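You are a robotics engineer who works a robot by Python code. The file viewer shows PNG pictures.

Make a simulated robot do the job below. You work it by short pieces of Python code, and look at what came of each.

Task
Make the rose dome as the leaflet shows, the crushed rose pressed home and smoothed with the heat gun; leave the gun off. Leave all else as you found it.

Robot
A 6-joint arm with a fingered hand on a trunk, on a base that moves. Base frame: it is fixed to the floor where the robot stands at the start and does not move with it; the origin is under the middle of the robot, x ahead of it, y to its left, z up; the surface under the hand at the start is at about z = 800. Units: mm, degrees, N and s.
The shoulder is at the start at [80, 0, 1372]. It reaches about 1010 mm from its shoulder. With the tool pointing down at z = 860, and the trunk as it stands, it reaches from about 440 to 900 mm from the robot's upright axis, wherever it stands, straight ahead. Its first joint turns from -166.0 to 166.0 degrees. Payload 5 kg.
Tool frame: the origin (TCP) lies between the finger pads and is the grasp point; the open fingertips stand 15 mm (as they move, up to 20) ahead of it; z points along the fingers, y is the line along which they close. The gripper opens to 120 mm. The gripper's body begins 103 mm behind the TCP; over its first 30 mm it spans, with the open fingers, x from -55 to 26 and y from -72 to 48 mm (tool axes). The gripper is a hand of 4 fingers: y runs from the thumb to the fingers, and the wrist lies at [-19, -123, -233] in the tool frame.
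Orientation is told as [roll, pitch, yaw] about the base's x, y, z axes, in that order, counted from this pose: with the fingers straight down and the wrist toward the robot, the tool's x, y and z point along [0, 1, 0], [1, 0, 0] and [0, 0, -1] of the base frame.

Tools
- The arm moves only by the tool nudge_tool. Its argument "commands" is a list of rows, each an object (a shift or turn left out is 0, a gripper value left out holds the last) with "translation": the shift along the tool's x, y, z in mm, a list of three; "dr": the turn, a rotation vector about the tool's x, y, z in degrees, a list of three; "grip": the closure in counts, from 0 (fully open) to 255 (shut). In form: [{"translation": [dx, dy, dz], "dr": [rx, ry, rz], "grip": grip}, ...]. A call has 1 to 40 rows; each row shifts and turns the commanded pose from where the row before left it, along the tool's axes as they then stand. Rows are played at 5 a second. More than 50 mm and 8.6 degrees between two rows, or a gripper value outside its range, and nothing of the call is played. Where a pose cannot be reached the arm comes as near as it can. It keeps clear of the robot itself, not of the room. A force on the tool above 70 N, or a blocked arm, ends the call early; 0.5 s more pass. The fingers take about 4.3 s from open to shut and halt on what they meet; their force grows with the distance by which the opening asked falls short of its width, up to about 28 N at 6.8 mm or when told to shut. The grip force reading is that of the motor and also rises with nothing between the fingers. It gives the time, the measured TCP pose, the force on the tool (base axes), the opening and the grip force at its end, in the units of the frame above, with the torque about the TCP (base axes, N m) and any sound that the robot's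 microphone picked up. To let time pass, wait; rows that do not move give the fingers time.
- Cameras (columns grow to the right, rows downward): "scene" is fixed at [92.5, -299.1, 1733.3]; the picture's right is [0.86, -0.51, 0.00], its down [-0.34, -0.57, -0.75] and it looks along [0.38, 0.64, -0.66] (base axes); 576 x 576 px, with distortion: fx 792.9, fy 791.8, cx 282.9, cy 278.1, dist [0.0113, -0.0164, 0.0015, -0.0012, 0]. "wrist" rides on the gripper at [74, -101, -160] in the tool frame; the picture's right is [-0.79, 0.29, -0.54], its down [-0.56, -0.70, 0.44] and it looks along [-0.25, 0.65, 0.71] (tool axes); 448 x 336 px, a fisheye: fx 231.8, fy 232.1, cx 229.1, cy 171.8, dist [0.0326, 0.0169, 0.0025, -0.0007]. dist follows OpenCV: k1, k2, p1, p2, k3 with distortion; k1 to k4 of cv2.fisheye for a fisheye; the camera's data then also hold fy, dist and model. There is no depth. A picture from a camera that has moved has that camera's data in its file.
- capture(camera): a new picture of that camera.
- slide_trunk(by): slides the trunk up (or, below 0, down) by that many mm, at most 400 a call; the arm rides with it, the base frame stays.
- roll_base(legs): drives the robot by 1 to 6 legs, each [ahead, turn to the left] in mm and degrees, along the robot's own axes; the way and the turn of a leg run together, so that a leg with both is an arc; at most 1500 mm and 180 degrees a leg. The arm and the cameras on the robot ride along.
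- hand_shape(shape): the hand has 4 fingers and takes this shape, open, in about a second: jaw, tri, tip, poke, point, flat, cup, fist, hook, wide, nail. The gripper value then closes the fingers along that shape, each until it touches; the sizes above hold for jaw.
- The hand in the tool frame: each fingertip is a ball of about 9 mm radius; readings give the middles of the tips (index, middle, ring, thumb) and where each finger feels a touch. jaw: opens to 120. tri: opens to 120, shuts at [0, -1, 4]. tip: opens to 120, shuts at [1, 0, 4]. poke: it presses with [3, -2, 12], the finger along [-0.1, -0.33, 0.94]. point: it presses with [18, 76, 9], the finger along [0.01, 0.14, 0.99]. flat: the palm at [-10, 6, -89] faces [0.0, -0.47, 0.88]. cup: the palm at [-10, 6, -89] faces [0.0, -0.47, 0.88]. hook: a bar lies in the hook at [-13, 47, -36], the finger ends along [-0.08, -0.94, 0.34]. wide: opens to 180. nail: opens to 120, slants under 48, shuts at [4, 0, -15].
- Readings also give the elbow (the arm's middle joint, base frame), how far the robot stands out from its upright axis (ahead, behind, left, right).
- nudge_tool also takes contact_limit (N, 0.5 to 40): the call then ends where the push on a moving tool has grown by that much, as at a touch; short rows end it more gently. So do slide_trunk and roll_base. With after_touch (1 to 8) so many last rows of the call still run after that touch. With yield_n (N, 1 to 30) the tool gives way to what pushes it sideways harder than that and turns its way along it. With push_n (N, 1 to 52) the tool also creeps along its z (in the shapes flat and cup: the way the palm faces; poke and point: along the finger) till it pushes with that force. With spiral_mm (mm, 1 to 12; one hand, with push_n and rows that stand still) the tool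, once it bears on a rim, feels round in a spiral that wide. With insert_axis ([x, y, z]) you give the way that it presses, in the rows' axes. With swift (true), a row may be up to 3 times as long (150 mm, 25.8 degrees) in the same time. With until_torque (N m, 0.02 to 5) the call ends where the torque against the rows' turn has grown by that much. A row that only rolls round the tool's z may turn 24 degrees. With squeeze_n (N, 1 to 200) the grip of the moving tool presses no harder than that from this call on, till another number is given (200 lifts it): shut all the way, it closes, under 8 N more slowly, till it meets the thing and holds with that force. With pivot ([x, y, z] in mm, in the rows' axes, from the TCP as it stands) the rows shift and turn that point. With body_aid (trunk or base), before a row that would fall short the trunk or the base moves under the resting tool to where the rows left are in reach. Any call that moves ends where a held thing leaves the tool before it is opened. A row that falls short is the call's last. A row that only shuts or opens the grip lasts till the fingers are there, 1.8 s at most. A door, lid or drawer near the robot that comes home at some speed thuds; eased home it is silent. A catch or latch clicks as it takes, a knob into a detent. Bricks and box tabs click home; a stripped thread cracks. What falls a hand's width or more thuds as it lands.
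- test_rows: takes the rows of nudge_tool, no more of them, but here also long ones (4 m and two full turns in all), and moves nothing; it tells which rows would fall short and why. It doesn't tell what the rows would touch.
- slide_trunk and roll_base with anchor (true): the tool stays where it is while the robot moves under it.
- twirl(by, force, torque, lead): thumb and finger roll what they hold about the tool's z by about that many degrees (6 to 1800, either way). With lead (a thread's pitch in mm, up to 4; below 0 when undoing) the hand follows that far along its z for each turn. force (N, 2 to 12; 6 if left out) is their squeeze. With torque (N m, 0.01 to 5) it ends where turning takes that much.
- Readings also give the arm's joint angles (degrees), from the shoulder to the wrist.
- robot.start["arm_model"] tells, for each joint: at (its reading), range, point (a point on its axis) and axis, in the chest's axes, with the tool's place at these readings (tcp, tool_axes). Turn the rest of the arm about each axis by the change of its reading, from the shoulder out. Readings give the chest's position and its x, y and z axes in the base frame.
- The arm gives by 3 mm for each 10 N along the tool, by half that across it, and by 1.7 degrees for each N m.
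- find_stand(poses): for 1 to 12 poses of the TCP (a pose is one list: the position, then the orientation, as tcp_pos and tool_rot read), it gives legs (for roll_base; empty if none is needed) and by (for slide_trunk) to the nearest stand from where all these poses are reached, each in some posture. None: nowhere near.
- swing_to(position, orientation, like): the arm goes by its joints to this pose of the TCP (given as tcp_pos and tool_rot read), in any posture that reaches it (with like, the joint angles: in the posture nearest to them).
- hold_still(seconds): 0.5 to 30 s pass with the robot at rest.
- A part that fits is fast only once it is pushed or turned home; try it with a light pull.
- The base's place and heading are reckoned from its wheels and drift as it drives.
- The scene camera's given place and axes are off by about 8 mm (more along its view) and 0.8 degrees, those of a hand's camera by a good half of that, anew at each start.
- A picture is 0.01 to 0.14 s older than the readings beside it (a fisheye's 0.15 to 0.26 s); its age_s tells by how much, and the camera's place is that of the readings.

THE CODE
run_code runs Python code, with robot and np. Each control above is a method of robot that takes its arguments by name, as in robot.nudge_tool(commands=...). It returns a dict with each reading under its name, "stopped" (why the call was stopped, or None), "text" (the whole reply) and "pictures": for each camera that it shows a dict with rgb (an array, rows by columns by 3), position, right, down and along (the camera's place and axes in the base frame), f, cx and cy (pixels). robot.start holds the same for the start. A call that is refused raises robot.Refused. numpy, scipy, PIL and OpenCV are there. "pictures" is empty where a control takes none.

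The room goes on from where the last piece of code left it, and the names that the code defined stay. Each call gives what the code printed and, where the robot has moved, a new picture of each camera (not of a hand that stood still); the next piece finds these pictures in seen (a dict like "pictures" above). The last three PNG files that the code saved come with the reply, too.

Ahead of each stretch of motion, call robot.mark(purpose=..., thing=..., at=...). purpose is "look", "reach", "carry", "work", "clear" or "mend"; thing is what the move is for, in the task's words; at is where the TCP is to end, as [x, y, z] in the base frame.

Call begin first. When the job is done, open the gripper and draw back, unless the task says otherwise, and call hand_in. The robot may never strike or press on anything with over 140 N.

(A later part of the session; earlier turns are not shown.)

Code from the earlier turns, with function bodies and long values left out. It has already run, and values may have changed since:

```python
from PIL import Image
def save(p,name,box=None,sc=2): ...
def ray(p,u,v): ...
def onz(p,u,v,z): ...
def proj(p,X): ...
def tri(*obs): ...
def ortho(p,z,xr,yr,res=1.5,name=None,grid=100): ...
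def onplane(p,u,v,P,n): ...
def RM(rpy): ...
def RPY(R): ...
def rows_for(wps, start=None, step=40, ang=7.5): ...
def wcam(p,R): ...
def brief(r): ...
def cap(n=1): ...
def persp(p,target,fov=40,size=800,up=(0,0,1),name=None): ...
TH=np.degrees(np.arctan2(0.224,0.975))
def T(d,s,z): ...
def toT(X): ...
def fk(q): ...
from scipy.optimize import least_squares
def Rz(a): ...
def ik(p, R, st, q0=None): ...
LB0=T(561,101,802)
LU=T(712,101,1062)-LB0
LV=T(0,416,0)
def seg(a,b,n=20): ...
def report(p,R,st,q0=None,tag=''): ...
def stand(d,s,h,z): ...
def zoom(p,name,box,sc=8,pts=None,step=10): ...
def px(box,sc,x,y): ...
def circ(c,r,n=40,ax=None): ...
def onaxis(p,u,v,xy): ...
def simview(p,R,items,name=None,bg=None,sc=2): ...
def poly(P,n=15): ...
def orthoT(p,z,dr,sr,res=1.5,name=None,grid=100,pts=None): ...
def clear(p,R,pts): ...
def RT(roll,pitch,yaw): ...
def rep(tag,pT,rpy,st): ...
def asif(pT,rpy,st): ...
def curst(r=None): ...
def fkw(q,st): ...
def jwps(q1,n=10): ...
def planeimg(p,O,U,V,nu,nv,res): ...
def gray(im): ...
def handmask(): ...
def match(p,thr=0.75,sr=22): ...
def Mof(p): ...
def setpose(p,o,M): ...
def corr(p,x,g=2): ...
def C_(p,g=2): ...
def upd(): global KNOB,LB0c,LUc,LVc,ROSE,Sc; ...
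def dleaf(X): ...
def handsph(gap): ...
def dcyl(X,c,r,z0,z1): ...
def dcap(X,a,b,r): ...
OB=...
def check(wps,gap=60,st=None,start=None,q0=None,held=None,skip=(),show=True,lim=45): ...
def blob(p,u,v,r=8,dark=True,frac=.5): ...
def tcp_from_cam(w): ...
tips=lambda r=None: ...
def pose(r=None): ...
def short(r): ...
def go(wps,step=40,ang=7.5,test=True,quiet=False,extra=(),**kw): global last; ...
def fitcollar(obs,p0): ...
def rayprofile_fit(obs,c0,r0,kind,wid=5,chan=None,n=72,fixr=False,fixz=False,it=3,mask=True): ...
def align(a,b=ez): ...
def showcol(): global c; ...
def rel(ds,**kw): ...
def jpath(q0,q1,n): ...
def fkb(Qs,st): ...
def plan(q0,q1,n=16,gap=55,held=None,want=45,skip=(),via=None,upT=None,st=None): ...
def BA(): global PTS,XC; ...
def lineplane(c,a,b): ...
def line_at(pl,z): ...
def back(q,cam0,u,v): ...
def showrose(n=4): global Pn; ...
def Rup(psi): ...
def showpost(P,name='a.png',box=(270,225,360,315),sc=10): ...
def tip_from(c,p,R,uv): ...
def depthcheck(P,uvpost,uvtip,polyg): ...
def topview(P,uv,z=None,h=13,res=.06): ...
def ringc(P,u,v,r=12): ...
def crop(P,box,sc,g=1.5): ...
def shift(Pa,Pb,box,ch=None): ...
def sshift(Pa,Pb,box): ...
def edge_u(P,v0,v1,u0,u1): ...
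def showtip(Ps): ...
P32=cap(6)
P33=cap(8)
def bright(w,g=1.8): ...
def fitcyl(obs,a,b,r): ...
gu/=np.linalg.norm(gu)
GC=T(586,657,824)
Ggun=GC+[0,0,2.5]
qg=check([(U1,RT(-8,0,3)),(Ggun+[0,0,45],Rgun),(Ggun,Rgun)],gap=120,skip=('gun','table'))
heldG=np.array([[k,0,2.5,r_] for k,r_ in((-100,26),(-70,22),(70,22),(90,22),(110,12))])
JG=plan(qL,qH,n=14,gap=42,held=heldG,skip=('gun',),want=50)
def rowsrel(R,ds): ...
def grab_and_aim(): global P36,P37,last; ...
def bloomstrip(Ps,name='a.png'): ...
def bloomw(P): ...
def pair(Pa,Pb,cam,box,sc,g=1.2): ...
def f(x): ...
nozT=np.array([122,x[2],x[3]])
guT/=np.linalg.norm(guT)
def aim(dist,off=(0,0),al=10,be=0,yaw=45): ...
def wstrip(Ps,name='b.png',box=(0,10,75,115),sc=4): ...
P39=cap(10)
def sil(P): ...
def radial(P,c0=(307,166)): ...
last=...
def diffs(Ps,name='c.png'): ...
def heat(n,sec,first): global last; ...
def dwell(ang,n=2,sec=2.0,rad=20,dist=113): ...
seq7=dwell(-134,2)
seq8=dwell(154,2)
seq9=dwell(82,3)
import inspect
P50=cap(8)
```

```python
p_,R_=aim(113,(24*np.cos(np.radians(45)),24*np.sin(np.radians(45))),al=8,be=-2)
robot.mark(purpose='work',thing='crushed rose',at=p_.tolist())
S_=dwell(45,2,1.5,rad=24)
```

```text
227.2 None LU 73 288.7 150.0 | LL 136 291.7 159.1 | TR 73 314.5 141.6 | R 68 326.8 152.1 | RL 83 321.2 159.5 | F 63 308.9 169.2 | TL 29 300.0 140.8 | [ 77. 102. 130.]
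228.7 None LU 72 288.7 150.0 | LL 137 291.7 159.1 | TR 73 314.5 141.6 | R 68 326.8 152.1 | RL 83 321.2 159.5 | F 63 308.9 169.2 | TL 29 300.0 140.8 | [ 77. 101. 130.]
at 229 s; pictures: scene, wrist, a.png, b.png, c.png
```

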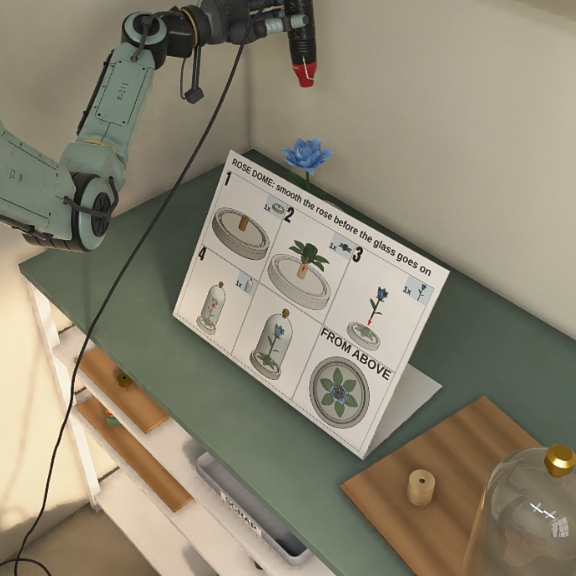

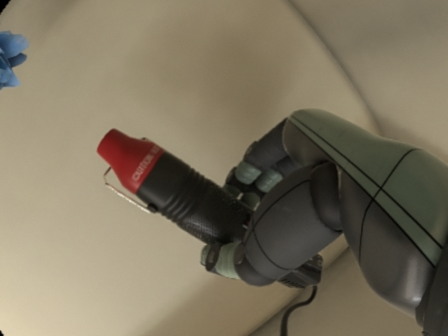

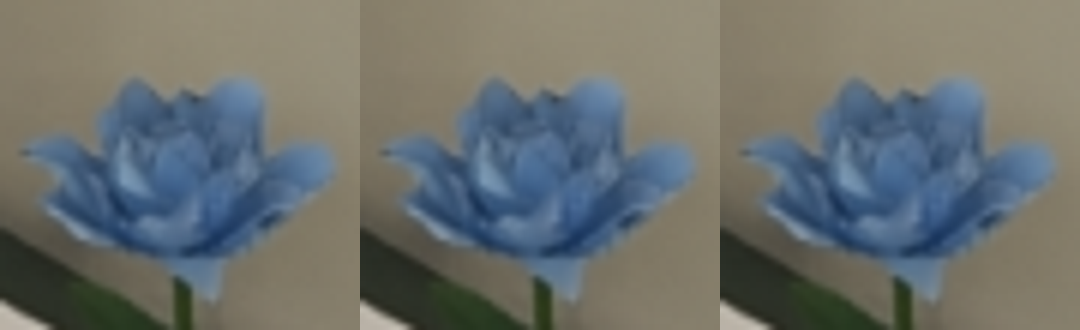

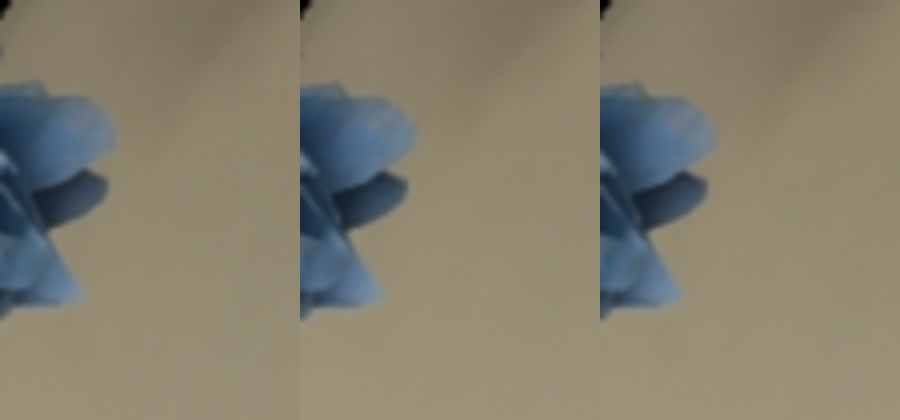

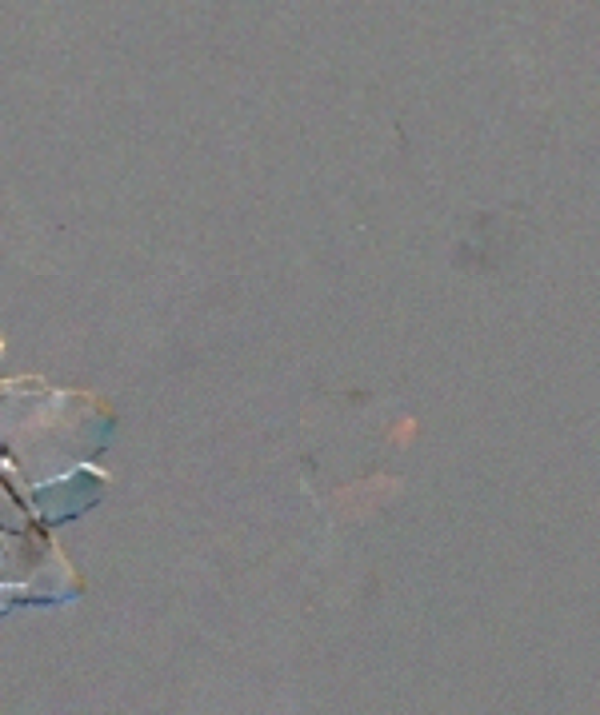

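```python
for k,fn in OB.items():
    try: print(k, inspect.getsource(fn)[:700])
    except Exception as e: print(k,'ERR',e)
print(toT(LB0c),toT(LUc),toT(LVc))
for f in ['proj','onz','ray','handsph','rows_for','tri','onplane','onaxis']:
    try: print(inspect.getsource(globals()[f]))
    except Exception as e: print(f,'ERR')
print([ (toT(w[0]).round(), (RPY(w[1])-[0,0,TH]).round()) for w in JG])
print(heldG, guT, nozT)
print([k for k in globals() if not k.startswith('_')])
```

```text
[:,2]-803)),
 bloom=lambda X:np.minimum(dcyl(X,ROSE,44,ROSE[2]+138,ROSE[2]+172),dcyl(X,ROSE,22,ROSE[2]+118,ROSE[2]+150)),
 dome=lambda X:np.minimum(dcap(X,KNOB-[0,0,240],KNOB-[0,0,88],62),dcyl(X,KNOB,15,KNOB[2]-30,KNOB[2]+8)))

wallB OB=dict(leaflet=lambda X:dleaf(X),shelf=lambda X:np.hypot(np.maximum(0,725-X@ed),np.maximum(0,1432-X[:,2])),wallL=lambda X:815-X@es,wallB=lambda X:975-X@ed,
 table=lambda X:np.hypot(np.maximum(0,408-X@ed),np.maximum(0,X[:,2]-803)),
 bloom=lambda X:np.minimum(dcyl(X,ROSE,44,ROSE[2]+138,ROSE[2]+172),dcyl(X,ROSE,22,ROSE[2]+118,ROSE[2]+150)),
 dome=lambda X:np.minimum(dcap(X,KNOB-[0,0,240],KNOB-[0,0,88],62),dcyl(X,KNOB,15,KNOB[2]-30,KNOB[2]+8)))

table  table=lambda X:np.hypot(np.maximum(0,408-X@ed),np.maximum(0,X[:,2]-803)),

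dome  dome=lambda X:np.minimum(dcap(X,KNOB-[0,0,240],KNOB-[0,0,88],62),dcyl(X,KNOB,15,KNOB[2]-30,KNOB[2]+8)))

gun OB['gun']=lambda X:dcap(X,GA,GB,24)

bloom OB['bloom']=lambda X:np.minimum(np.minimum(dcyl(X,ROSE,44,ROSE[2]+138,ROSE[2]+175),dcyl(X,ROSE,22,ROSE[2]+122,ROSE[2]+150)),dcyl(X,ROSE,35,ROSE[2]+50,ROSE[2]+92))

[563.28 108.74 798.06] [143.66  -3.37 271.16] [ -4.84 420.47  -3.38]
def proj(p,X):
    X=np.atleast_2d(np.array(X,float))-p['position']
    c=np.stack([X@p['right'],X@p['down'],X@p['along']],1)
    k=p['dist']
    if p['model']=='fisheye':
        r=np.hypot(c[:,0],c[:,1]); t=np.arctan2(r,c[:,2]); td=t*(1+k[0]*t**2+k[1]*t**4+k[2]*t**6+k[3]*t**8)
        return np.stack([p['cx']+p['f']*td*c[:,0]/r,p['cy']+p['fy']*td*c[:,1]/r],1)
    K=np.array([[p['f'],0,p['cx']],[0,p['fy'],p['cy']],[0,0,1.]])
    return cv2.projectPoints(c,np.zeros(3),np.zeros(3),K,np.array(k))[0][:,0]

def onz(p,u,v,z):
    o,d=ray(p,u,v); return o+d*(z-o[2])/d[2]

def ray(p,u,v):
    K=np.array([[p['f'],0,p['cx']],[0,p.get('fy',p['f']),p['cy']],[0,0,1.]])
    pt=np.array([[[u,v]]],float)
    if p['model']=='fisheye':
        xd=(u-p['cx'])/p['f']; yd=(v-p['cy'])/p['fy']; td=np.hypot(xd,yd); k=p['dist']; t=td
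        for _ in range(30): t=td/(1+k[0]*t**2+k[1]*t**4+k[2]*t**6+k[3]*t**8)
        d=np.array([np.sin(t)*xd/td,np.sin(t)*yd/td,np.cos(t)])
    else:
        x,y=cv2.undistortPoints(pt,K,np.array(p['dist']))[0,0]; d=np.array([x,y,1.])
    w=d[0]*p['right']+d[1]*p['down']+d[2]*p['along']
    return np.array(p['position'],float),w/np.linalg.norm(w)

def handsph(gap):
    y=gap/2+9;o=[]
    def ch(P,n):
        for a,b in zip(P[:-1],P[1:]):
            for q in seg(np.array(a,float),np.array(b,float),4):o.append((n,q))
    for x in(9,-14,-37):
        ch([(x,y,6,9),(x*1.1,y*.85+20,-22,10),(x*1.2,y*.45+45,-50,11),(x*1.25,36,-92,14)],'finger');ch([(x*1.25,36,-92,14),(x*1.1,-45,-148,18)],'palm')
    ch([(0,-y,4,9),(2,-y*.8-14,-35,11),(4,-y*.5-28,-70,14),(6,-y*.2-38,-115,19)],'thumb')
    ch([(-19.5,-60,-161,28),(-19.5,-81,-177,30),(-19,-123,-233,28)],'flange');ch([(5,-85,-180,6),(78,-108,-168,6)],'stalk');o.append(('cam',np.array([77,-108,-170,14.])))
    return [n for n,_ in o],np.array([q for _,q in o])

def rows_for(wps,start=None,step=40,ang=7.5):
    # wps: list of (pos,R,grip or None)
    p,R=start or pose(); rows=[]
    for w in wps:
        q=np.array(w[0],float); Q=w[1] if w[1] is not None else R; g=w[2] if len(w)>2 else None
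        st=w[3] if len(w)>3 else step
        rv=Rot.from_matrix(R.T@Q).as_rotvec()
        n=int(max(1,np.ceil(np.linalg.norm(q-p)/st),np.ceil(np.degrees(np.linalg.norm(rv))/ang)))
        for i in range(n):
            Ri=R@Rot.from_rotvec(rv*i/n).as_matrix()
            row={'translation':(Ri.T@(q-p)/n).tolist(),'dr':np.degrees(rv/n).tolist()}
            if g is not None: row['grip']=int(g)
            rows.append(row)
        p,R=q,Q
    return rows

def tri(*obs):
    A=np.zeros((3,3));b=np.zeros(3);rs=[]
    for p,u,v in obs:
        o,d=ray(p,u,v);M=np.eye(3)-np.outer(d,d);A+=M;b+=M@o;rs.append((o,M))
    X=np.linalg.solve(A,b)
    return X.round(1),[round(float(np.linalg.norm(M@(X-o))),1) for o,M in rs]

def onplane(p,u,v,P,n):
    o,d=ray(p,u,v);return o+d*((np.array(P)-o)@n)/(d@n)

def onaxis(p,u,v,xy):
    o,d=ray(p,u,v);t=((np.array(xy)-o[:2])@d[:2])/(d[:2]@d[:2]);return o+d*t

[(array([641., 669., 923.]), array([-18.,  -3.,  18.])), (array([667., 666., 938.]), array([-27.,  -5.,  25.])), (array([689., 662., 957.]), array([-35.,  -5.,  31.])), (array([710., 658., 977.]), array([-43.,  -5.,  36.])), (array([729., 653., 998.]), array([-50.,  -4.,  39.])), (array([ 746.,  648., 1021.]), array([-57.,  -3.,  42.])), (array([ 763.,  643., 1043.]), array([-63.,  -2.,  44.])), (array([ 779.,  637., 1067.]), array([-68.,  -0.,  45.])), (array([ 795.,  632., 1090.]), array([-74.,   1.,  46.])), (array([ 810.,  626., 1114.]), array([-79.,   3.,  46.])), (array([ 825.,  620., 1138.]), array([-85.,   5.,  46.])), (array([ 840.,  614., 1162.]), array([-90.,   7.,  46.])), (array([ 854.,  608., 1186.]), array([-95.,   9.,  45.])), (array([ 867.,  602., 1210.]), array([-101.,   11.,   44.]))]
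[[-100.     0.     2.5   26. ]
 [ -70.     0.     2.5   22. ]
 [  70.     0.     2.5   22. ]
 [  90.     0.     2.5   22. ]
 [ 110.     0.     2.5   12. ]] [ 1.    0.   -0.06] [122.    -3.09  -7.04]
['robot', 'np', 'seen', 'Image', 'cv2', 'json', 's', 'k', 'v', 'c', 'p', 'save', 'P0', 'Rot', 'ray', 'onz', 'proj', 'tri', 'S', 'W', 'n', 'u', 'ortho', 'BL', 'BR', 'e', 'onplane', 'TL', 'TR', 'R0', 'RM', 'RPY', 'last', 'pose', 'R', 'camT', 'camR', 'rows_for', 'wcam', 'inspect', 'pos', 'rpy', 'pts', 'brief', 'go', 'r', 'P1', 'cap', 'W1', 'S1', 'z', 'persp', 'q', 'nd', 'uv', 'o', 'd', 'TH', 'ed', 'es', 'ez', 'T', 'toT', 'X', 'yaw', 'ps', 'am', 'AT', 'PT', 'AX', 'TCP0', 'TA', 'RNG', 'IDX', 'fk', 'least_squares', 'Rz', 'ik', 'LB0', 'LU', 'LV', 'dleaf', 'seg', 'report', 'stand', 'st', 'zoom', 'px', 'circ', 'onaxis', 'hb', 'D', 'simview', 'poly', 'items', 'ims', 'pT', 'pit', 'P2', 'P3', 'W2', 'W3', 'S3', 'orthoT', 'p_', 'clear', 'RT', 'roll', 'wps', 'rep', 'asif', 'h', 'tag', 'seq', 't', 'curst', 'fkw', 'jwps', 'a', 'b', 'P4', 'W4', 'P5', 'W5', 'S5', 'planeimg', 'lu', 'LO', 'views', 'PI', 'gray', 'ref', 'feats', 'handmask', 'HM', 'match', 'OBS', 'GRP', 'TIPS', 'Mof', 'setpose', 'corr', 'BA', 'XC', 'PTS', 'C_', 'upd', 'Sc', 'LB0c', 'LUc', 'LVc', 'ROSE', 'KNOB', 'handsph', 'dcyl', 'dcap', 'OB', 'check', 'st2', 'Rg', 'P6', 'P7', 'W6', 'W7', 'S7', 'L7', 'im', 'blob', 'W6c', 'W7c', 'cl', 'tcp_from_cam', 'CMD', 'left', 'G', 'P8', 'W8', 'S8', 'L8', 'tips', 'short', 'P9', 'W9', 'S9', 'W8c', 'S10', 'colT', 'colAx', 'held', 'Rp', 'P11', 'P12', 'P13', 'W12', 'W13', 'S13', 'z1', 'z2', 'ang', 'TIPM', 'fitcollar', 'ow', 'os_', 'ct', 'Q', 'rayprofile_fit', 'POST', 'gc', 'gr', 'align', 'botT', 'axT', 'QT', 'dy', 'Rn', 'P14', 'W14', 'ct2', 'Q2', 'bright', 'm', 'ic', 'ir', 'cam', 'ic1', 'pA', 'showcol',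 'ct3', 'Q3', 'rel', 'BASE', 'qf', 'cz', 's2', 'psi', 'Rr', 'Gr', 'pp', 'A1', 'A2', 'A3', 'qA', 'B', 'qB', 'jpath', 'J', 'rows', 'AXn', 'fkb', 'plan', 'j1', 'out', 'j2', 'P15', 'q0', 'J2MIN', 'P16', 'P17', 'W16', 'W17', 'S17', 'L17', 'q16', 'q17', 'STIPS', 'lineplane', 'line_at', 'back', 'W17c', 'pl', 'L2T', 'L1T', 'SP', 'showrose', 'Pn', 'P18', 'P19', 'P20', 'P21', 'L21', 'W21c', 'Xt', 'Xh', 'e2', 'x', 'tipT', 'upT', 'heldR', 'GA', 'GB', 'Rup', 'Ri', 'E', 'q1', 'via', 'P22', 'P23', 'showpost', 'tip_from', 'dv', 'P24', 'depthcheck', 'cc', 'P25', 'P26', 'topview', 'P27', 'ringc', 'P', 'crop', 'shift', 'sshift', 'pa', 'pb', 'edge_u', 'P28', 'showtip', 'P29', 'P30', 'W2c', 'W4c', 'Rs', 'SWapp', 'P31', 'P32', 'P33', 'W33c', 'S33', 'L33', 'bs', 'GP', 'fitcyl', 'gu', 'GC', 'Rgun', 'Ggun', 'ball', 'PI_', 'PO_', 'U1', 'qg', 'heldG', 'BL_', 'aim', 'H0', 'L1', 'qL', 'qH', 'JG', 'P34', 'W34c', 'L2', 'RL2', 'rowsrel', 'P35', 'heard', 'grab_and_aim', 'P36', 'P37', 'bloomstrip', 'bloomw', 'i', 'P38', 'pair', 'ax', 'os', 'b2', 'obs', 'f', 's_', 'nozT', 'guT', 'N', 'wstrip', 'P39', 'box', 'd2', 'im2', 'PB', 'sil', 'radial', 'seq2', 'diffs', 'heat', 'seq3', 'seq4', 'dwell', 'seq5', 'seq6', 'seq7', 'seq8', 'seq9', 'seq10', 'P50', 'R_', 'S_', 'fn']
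at 229 s; pictures: none, as the robot has not moved
```

```python
cor0=np.array([LB0c+LVc+LUc,LB0c+LUc,LB0c+LVc,LB0c])
old=np.array([(237,146),(448.5,269.5),(178,308),(359,456)]);new=np.array([(231,150),(449,272),(173,316),(362,459)])
print(proj(Sc,cor0))
cen=cor0.mean(0)
def mv(x,X): return (X-cen)@Rz(x[2]).T+cen+np.array([x[0],x[1],0])
s_=least_squares(lambda x:((proj(Sc,mv(x,cor0))-proj(Sc,cor0))-(new-old)).ravel(),[0,0,0]);print(s_.x,s_.fun)
for a,b in zip(cor0,mv(s_.x,cor0)):print(toT(a).round(1),toT(b).round(1))
XL=s_.x
print(toT(LB0),toT(LU),toT(LV))
A=P33['scene']['rgb'];B=P50['scene']['rgb']
Image.fromarray(np.hstack([A,B])).resize((1728,864),Image.BICUBIC).save('a.png')
```

```text
[[237.   146.  ]
 [448.5  269.5 ]
 [179.55 310.22]
 [359.   455.5 ]]
[-7.63 -7.34  1.93] [-0.51  0.59  0.26 -0.78  0.27 -1.13 -0.05  1.07]
[ 702.1  525.8 1065.8] [ 685.9  522.6 1065.8]
[ 706.9  105.4 1069.2] [ 705.   102.6 1069.2]
[558.4 529.2 794.7] [542.2 521.1 794.7]
[563.3 108.7 798.1] [561.3 101.1 798.1]
[561. 101. 802.] [151.  -0. 260.] [  0. 416.   0.]
at 229 s; pictures: a.png
```

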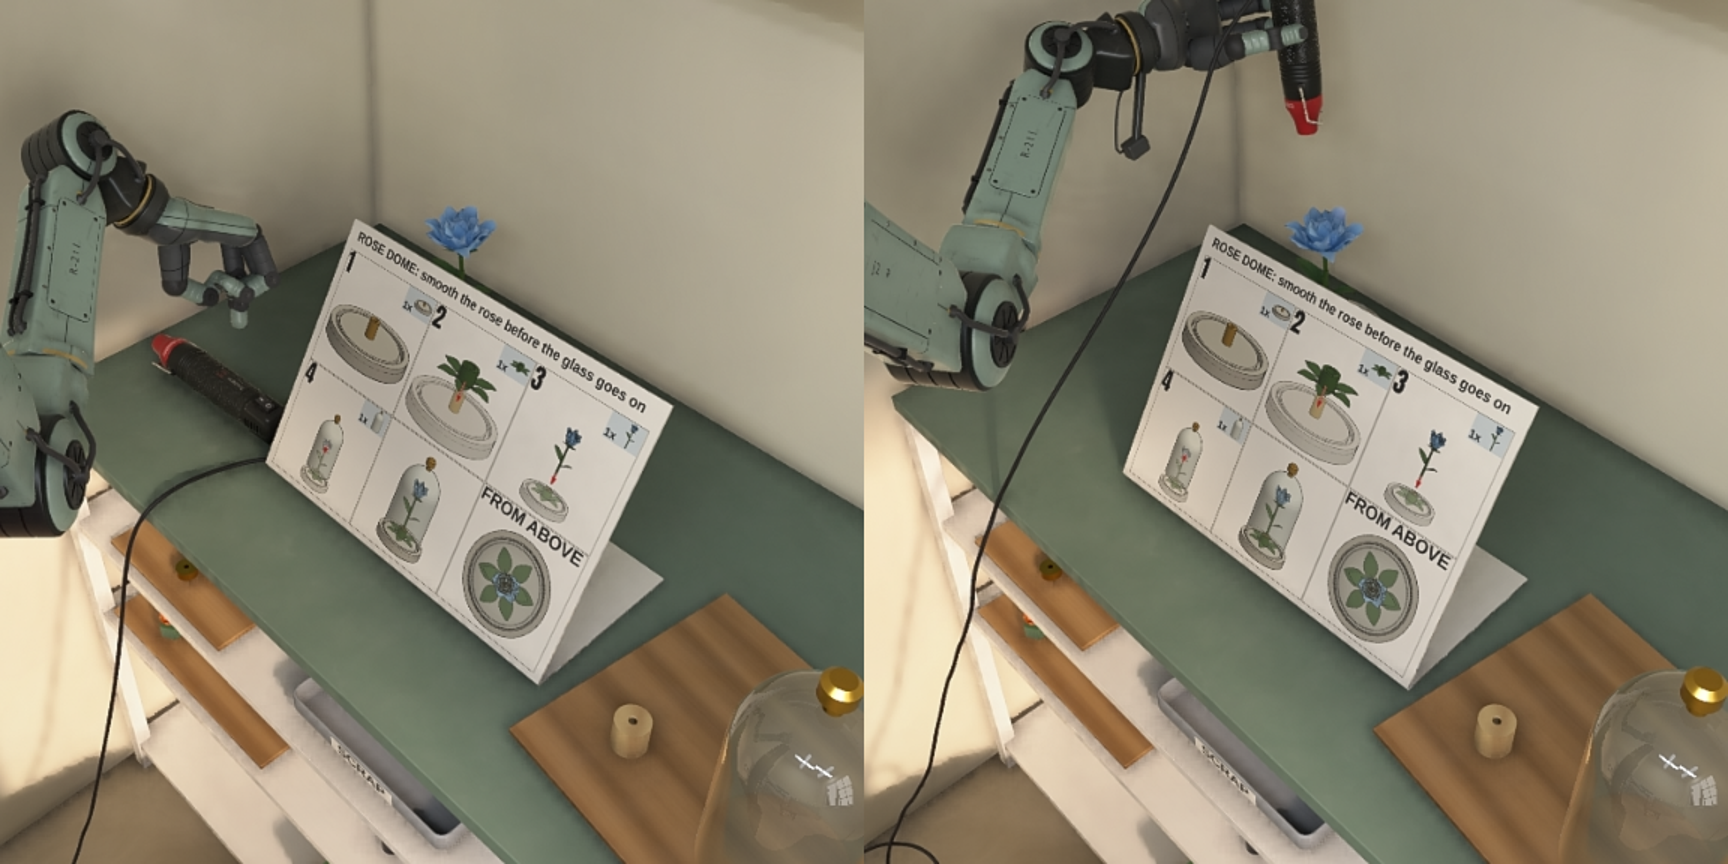

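```python
LB0o,LUo,LVo=LB0c.copy(),LUc.copy(),LVc.copy()
LB0c=mv(XL,LB0o[None])[0];LUc=Rz(XL[2])@LUo;LVc=Rz(XL[2])@LVo
P51=cap(4)
Image.fromarray(np.vstack([np.hstack([P36['wrist']['rgb'],P37['wrist']['rgb']]),np.hstack([P39['wrist']['rgb'],P51['wrist']['rgb']])])).resize((1344,1008),Image.BICUBIC).save('a.png')
gcT=np.array([0,-3.3,0.3])
Rput=RT(0,0,-1);gdir=Rput[:,0].copy();Rput=align(Rput@guT,gdir)@Rput
GCn=GC+T(-12,5,0)
Gput=GCn-Rput@gcT
print(toT(Gput),RPY(Rput)-[0,0,TH],toT(gdir),toT(GC),toT(gu))
heldG2=np.array([np.r_[gcT+guT*a,r] for a,r in[(-125,8),(-90,26),(-70,24),(70,22),(90,22),(110,12)]])
OB_gun=OB.pop('gun')
U0=Gput+T(0,2,30)
st=curst();qU,e,_=ik(U0+T(3,4,40),Rput,st,qg);print(qU,e)
JR=plan(np.array(last['joint angles']),qU,n=15,gap=37,held=heldG2,want=50,skip=('table',))
wps=JR+[(U0,Rput)]
check(wps,gap=37,held=heldG2,lim=60)
print(len(rows_for(wps)))
for p,R in wps: print(toT(p+R@(gcT-guT*111)).round(),toT(p+R@nozT).round(),toT(R@guT).round(2))
```

```text
[577.3  661.97 824.3 ] [-3.44  0.   -0.91] [0.02 1.   0.  ] [586. 657. 824.] [-0.05  1.    0.  ]
[-21.42  11.39   0.    97.25 -29.56 -85.6   45.04] 2.4708551630894094e-13
[ 884.  595. 1184.] q [ -9.  33.  77. -70. -47. -32.] err 0 {'wallB': (51, 'finger')}
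[ 869.  602. 1162.] q [-10.  31.  79. -67. -49. -28.] err 0 {'bloom': (51, 'held')}
[ 853.  608. 1139.] q [-11.  29.  81. -64. -51. -24.] err 0 {'bloom': (48, 'held')}
[ 837.  614. 1116.] q [-12.  27.  83. -62. -52. -20.] err 0 {'bloom': (50, 'held')}
[ 820.  618. 1092.] q [-12.  25.  85. -59. -54. -15.] err 0 {}
[ 804.  623. 1069.] q [-13.  23.  86. -56. -55. -11.] err 0 {}
[ 787.  627. 1045.] q [-14.  22.  87. -53. -57.  -7.] err 0 {}
[ 769.  631. 1021.] q [-14.  20.  89. -50. -58.  -3.] err 0 {}
[751. 635. 998.] q [-15.  18.  90. -47. -60.   2.] err 0 {'bloom': (53, 'held')}
[733. 638. 975.] q [-15.  17.  90. -44. -62.   7.] err 0 {'bloom': (49, 'held')}
[713. 641. 953.] q [-15.  16.  91. -41. -64.  13.] err 0 {'bloom': (55, 'held')}
[692. 645. 933.] q [-16.  15.  92. -38. -67.  19.] err 0 {'leaflet': (59, 'held'), 'wallL': (59, 'held')}
[665. 650. 915.] q [-16.  14.  93. -35. -71.  26.] err 0 {'leaflet': (47, 'held'), 'wallL': (48, 'held')}
[630. 659. 901.] q [-18.  13.  94. -32. -77.  35.] err 0 {'leaflet': (29, 'held'), 'wallL': (35, 'held')}
[580. 668. 894.] q [-21.  11.  97. -30. -86.  45.] err 0 {'leaflet': (13, 'held'), 'wallL': (25, 'held')}
[577. 664. 854.] q [-21.  10.  93. -30. -80.  48.] err 0 {'leaflet': (12, 'held'), 'wallL': (27, 'held'), 'table': (25, 'held')}
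22
[ 889.  596. 1295.] [ 874.  590. 1063.] [-0.06 -0.03 -1.  ]
[ 877.  590. 1272.] [ 855.  610. 1041.] [-0.09  0.08 -0.99]
[ 864.  585. 1247.] [ 835.  629. 1020.] [-0.12  0.19 -0.97]
[ 852.  579. 1220.] [ 815.  646. 1000.] [-0.16  0.29 -0.94]
[ 840.  573. 1192.] [794. 663. 981.] [-0.19  0.38 -0.9 ]
[ 827.  568. 1162.] [773. 678. 964.] [-0.23  0.47 -0.85]
[ 813.  563. 1132.] [752. 693. 948.] [-0.26  0.55 -0.79]
[ 799.  559. 1100.] [732. 706. 933.] [-0.29  0.63 -0.72]
[ 783.  554. 1068.] [711. 719. 920.] [-0.31  0.71 -0.63]
[ 765.  550. 1034.] [691. 732. 908.] [-0.32  0.78 -0.54]
[ 745.  546. 1000.] [673. 743. 899.] [-0.31  0.85 -0.43]
[719. 543. 967.] [655. 755. 892.] [-0.28  0.91 -0.32]
[686. 543. 936.] [636. 766. 889.] [-0.22  0.96 -0.2 ]
[640. 549. 910.] [612. 780. 890.] [-0.12  0.99 -0.09]
[575. 557. 894.] [579. 790. 894.] [0.02 1.   0.  ]
[572. 553. 854.] [576. 786. 854.] [0.02 1.   0.  ]
at 229 s; pictures: a.png
```

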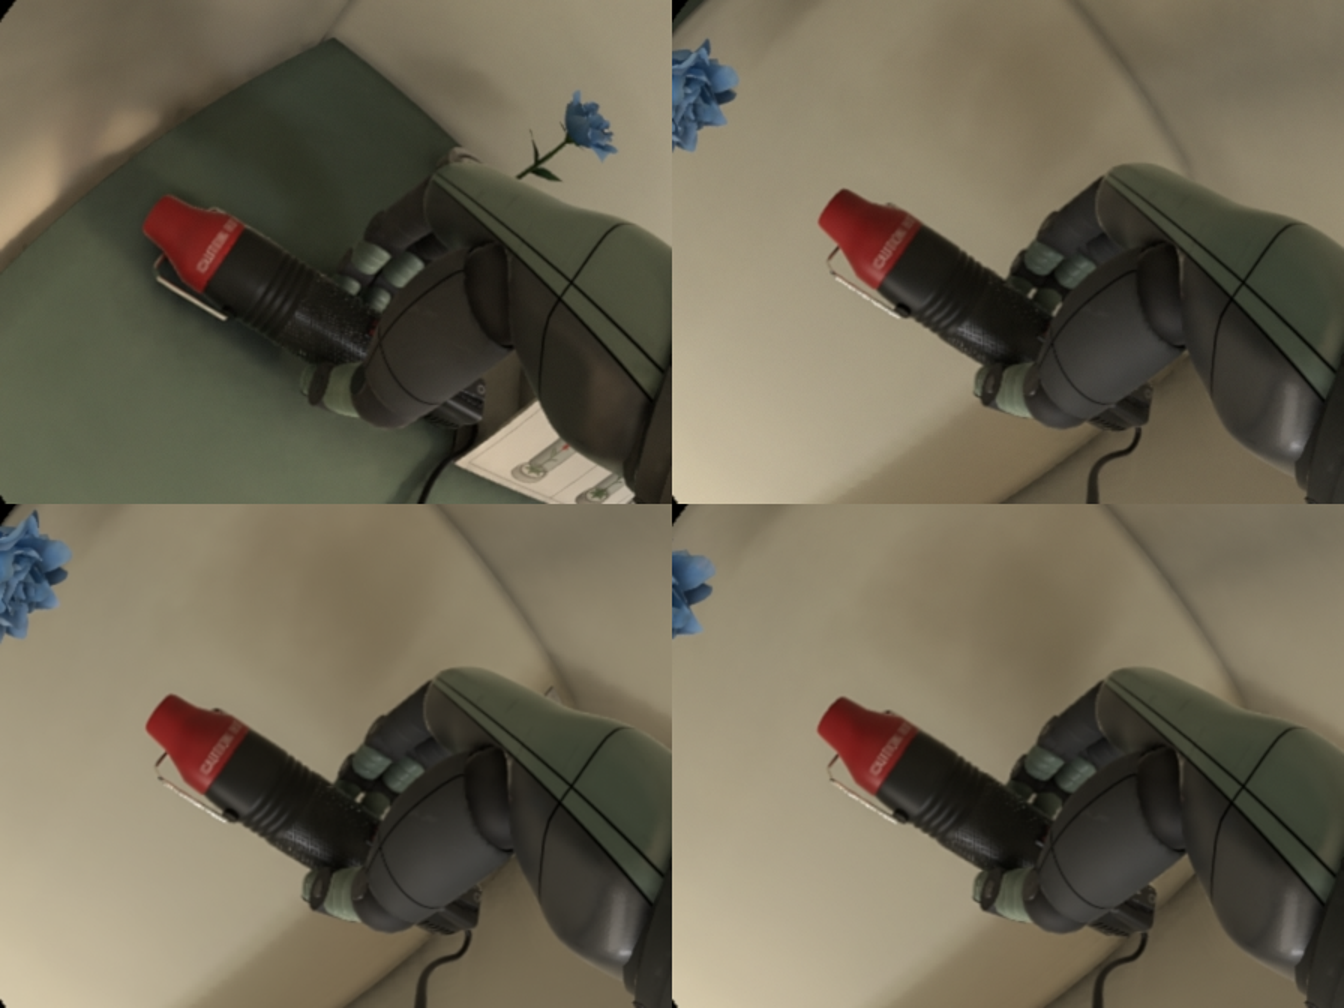

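```python
Rput=RT(-2,0,-4)
GCn=GC+T(-13,6,0);Gput=GCn-Rput@gcT;Gput[2]=Ggun[2]
heldG3=np.vstack([heldG2,np.r_[gcT-guT*135,45]])
U0=Gput+T(-4,2,16);U1_=Gput+T(-18,4,50);RU1=RT(-9,0,-2)
qU,e,_=ik(U1_,RU1,st,qg);print(qU,e)
qV,e,_=ik(T(690,680,1040),RT(-55,0,30),st,qU);print(qV,e)
JR=plan(np.array(last['joint angles']),qU,n=16,gap=37,held=heldG3,want=50,skip=('table',),via=qV)
wps=JR+[(U0,Rput,None,20)]
check(wps,gap=37,held=heldG2,lim=60)
print(len(rows_for(wps)))
nL=np.cross(LUc,LVc);nL/=np.linalg.norm(nL)
for w in wps:
    p,R=w[:2];re=p+R@(gcT-guT*111);print(toT(re).round(),round((re-LB0c)@nL),toT(p+R@nozT).round(),toT(R@guT).round(2))
print(robot.test_rows(commands=rows_for(wps))['text'])
```

```text
[-25.38  11.64   0.    93.78 -34.41 -88.66  47.66] 1.238650070413884e-13
[-25.94  28.61   0.    81.57 -57.78 -83.5   -3.86] 1.1598836501569607e-11
[ 869.  598. 1189.] q [-10.  32.  79. -71. -50. -33.] err 0 {'wallB': (58, 'finger')}
[ 839.  607. 1172.] q [-13.  29.  83. -70. -53. -29.] err 0 {}
[ 808.  616. 1155.] q [-15.  26.  87. -68. -56. -26.] err 0 {}
[ 777.  625. 1138.] q [-18.  23.  91. -67. -60. -22.] err 0 {}
[ 746.  633. 1121.] q [-20.  21.  94. -65. -62. -19.] err 0 {}
[ 714.  641. 1104.] q [-23.  18.  98. -64. -65. -16.] err 0 {}
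[ 683.  647. 1088.] q [-25.  15. 101. -62. -67. -12.] err 0 {}
[ 653.  653. 1072.] q [-28.  12. 104. -61. -70.  -9.] err 0 {}
[ 623.  658. 1055.] q [-31.  10. 106. -60. -72.  -5.] err 0 {}
[ 596.  661. 1037.] q [-33.   8. 108. -58. -75.  -0.] err 0 {}
[ 574.  662. 1018.] q [-35.   7. 109. -57. -78.   5.] err 0 {}
[558. 660. 995.] q [-35.   6. 108. -54. -81.  12.] err 0 {}
[549. 657. 968.] q [-34.   6. 107. -51. -84.  19.] err 0 {'wallL': (56, 'held')}
[547. 655. 938.] q [-32.   7. 104. -47. -87.  28.] err 0 {'leaflet': (55, 'held'), 'wallL': (49, 'cam')}
[550. 659. 908.] q [-29.   9. 100. -41. -88.  38.] err 0 {'leaflet': (44, 'held'), 'wallL': (38, 'cam')}
[558. 667. 877.] q [-25.  12.  94. -34. -89.  48.] err 0 {'leaflet': (35, 'held'), 'wallL': (27, 'held'), 'table': (42, 'held')}
[572. 665. 842.] q [-22.   9.  91. -31. -79.  53.] err 0 {'leaflet': (14, 'held'), 'wallL': (27, 'held'), 'table': (11, 'held')}
22
[ 874.  600. 1300.] -59 [ 860.  590. 1068.] [-0.06 -0.04 -1.  ]
[ 845.  599. 1282.] -42 [ 828.  611. 1050.] [-0.08  0.05 -1.  ]
[ 817.  598. 1264.] -26 [ 794.  631. 1034.] [-0.1   0.14 -0.99]
[ 789.  597. 1245.] -10 [ 760.  650. 1019.] [-0.12  0.23 -0.97]
[ 760.  597. 1225.] 6 [ 725.  668. 1005.] [-0.15  0.31 -0.94]
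[ 732.  596. 1204.] 21 [690. 684. 993.] [-0.18  0.38 -0.91]
[ 705.  596. 1184.] 36 [655. 699. 981.] [-0.22  0.44 -0.87]
[ 678.  595. 1163.] 50 [620. 712. 969.] [-0.25  0.5  -0.83]
[ 653.  594. 1141.] 62 [587. 723. 958.] [-0.28  0.56 -0.78]
[ 629.  591. 1117.] 72 [556. 734. 948.] [-0.31  0.61 -0.73]
[ 608.  585. 1091.] 78 [532. 743. 936.] [-0.33  0.67 -0.66]
[ 591.  575. 1058.] 78 [516. 750. 923.] [-0.32  0.75 -0.58]
[ 578.  563. 1019.] 72 [511. 757. 909.] [-0.29  0.83 -0.47]
[568. 553. 977.] 62 [517. 765. 894.] [-0.22  0.91 -0.35]
[559. 551. 932.] 48 [534. 777. 880.] [-0.11  0.97 -0.22]
[551. 556. 887.] 34 [559. 788. 864.] [ 0.04  0.99 -0.1 ]
[561. 554. 839.] 3 [578. 787. 845.] [0.07 1.   0.03]
every row is in reach
fingertips at the last pose, as now bent (base frame): [[435.0, 787.0, 836.0], [439.0, 766.0, 838.0], [443.0, 744.0, 842.0], [379.0, 772.0, 838.0]]
at 229 s; pictures: scene, wrist
```

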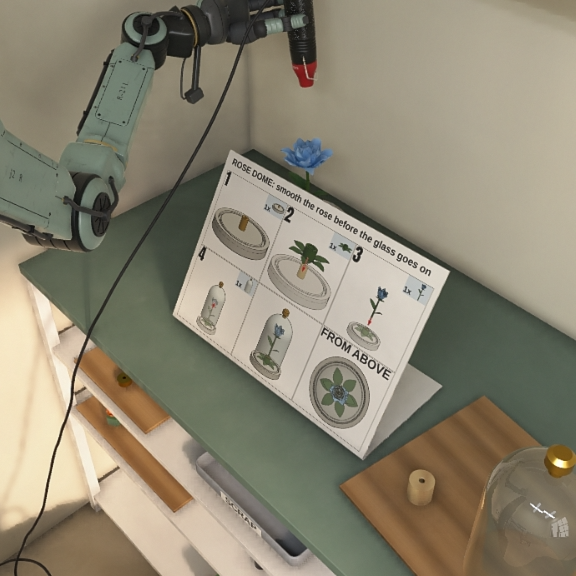

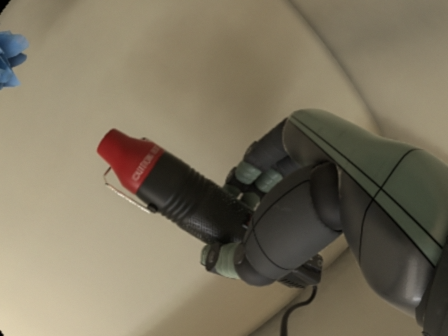

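```python
robot.mark(purpose='carry',thing='heat gun',at=Gput.tolist())
go(wps)
P52=cap(4)
zoom(P52['scene'],'a.png',(60,180,260,380),sc=5,step=20)
Image.fromarray(P52['wrist']['rgb']).resize((1120,840),Image.BICUBIC).save('b.png')
```

```text
time_s: 233.6 | tcp_pos: [411.5, 775.9, 841.3] | tool_rot: [-2.4, -0.1, 8.6] | force: [-0.3, 0.6, -0.5] | wrist_torque: [-0.16, 0.0, -0.15] | finger_gap: 37.5 | grip_force: 28.7 | fingertips: [[6.6, 25.3, 3.7], [-14.1, 25.6, 3.0], [-36.4, 27.1, 0.4], [-0.1, -32.8, 3.3]] | touch: [[7.3, 19.5, 3.3], [-13.6, 20.2, 2.5], [-36.6, 21.0, -0.6], [0.1, -25.5, 1.8]] | joint angles: [-22.0, 9.5, 0.0, 90.8, -31.0, -79.6, 53.2]
  T [572.56 662.23 841.23] [-2.44 -0.19 -4.43]
at 234 s; pictures: scene, wrist, a.png, b.png
```

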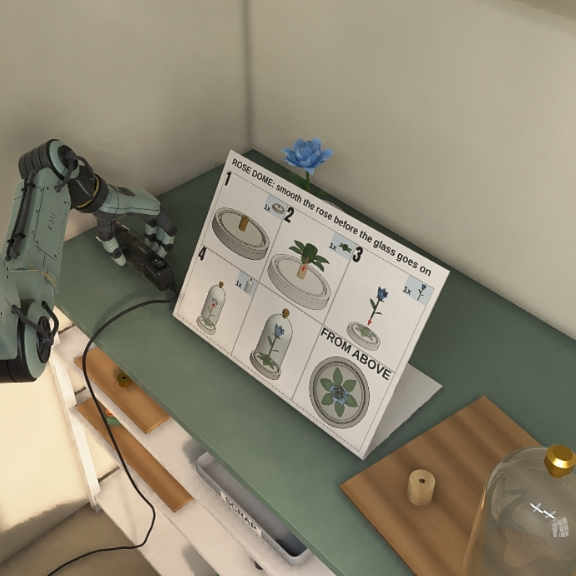

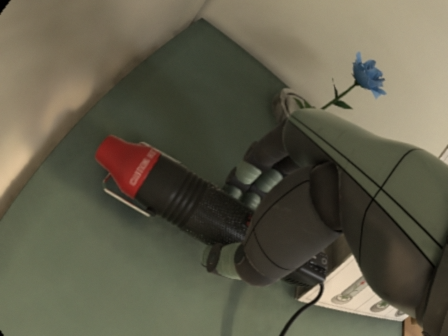

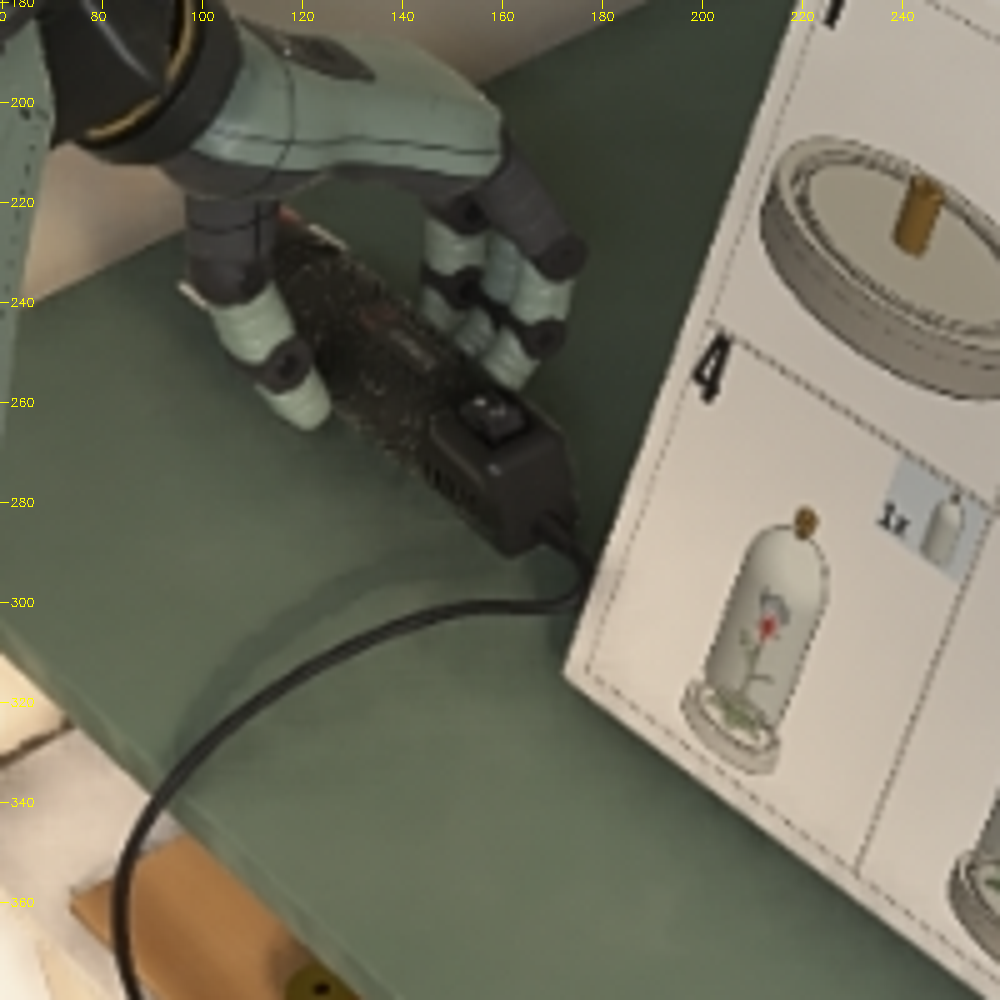

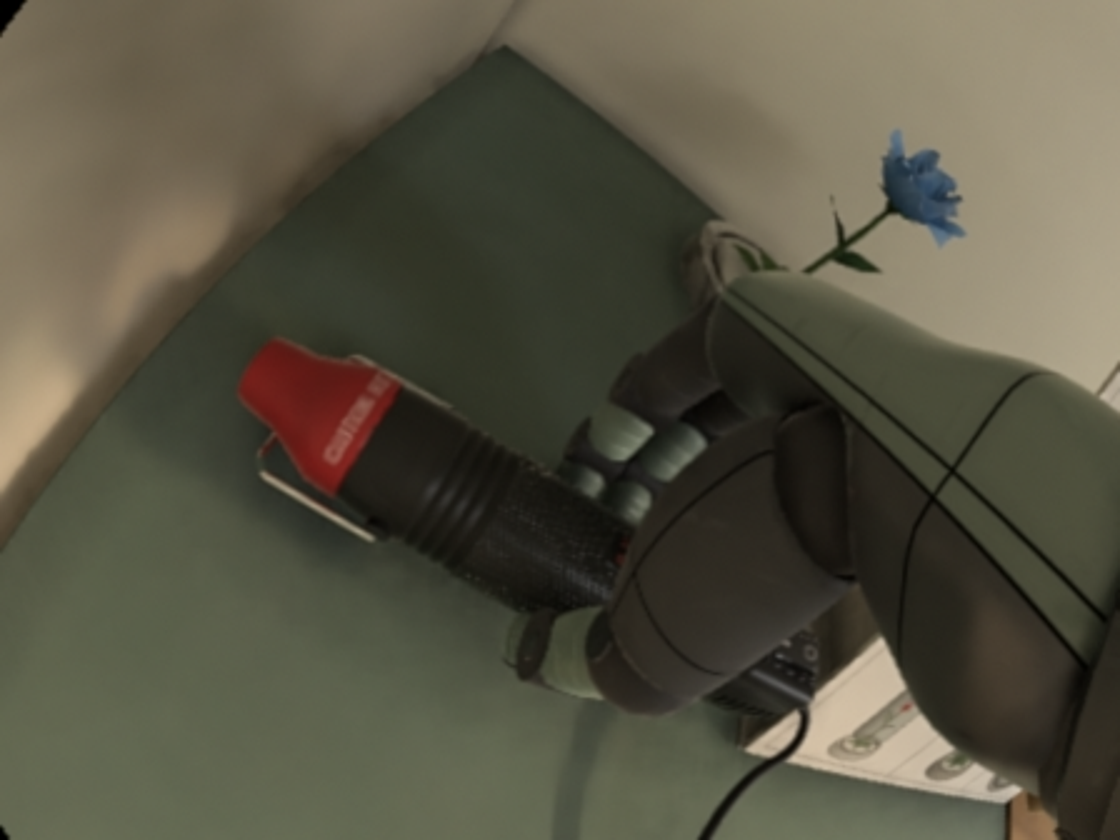

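```python
W52=C_(P52['wrist']);S52=dict(Sc);S52['rgb']=P52['scene']['rgb']
edge=np.array([LB0c+LVc+LUc*t for t in np.linspace(0,.4,12)])
p,R=pose()
axp=np.array([p+R@(gcT+guT*a) for a in(-150,-140,-130,-120,-111,122)])
def br(p,g=.6):
    q=dict(p);q['rgb']=(255*(p['rgb']/255.)**g).astype(np.uint8);return q
zoom(br(S52),'a.png',(135,245,205,325),sc=12,pts=np.vstack([edge,axp]))
zoom(br(W52),'b.png',(275,235,365,325),sc=11,pts=np.vstack([edge,axp]))
last=robot.hold_still(seconds=0.5);short(last)
```

```text
time_s: 234.1 | tcp_pos: [411.6, 775.8, 841.5] | tool_rot: [-2.4, -0.2, 8.6] | force: [-0.5, 0.0, -1.9] | mean force: [-0.53, -0.12, -1.21] | wrist_torque: [-0.13, -0.03, -0.1] | finger_gap: 37.5 | grip_force: 27.9 | fingertips: [[6.6, 25.3, 3.7], [-14.1, 25.6, 3.0], [-36.4, 27.1, 0.4], [-0.1, -32.8, 3.3]] | touch: [[7.1, 19.8, 3.0], [-13.9, 20.2, 2.3], [-35.8, 20.5, -1.5], [1.1, -25.9, 1.9]] | joint angles: [-22.0, 9.5, 0.0, 90.9, -31.1, -79.6, 53.2]
  T [572.67 662.   841.45] [-2.48 -0.28 -4.34]
at 234 s; pictures: scene, wrist, a.png, b.png
```

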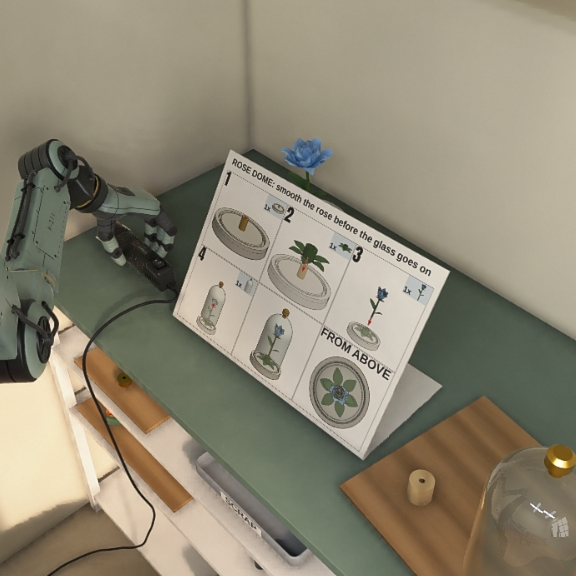

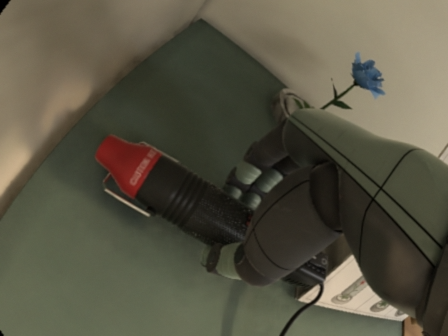

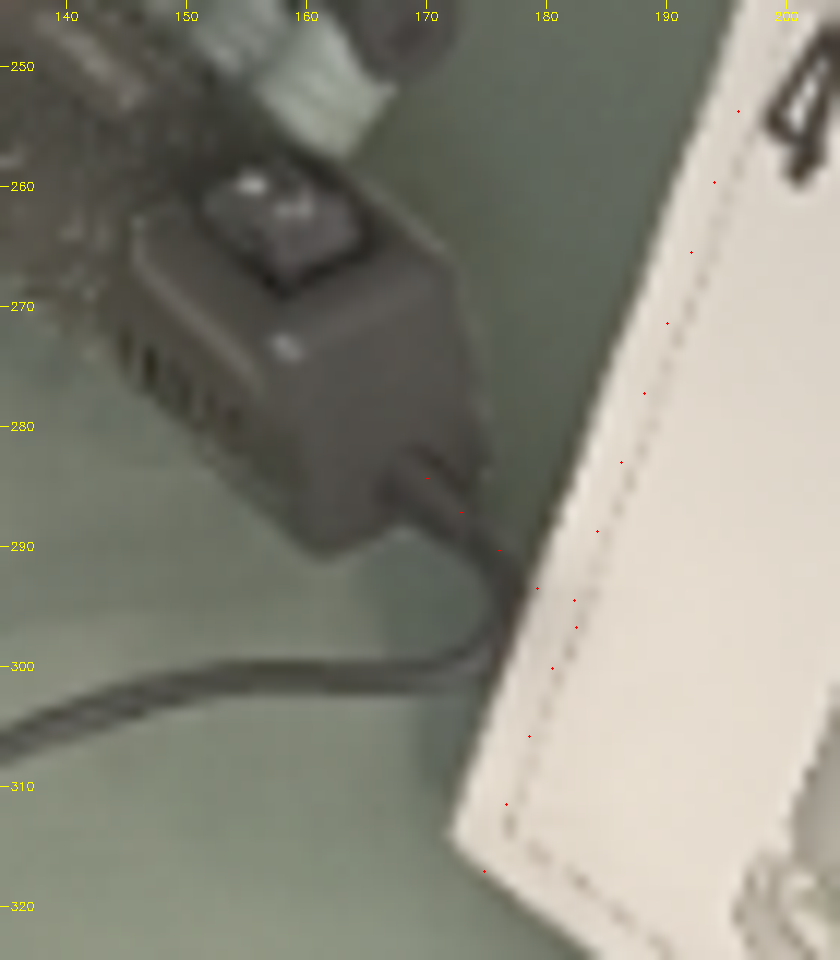

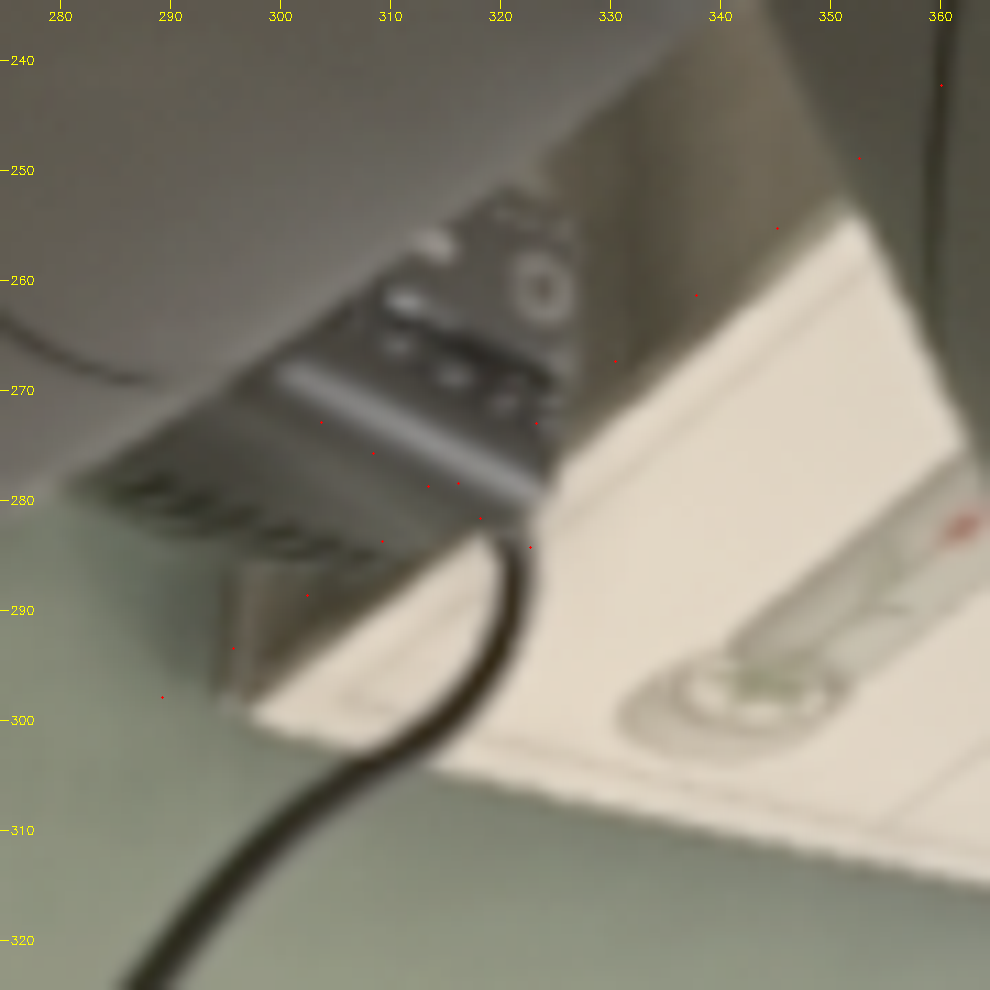

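```python
p,R=pose()
robot.mark(purpose='carry',thing='heat gun',at=(p+T(-1,7,-16)).tolist())
R2=RT(-1,0,-4.3)
go([(p+T(-1,6,-6),R2),(p+T(-1,7,-11),R2),(p+T(-1,7,-21),R2,None,2.0)],contact_limit=4)
P53=cap(4)
zoom(br(P53['scene']),'a.png',(60,180,260,380),sc=5,step=20)
Image.fromarray(br(P53['wrist'])['rgb']).resize((1120,840),Image.BICUBIC).save('b.png')
```

```text
time_s: 236.4 | tcp_pos: [408.2, 782.4, 823.5] | tool_rot: [-0.2, 0.4, 9.1] | force: [1.5, 0.1, -1.8] | wrist_torque: [0.08, 0.01, 0.01] | finger_gap: 37.6 | grip_force: 28.3 | fingertips: [[6.6, 25.3, 3.7], [-14.1, 25.6, 3.0], [-36.4, 27.1, 0.4], [-0.1, -32.8, 3.3]] | touch: [[7.3, 19.1, 3.2], [-14.2, 19.9, 2.1], [-36.0, 21.1, -0.5], [-0.4, -26.3, 1.6]] | joint angles: [-21.7, 9.3, 0.0, 88.0, -29.7, -75.5, 55.1] | stopped in row 7: the force on the tool changed by as much as was asked; the commanded pose now lies on the row's line, as far along as the tool got
  T [573.6  671.84 824.11] [-0.25  0.18 -3.98]
at 236 s; pictures: scene, wrist, a.png, b.png
```

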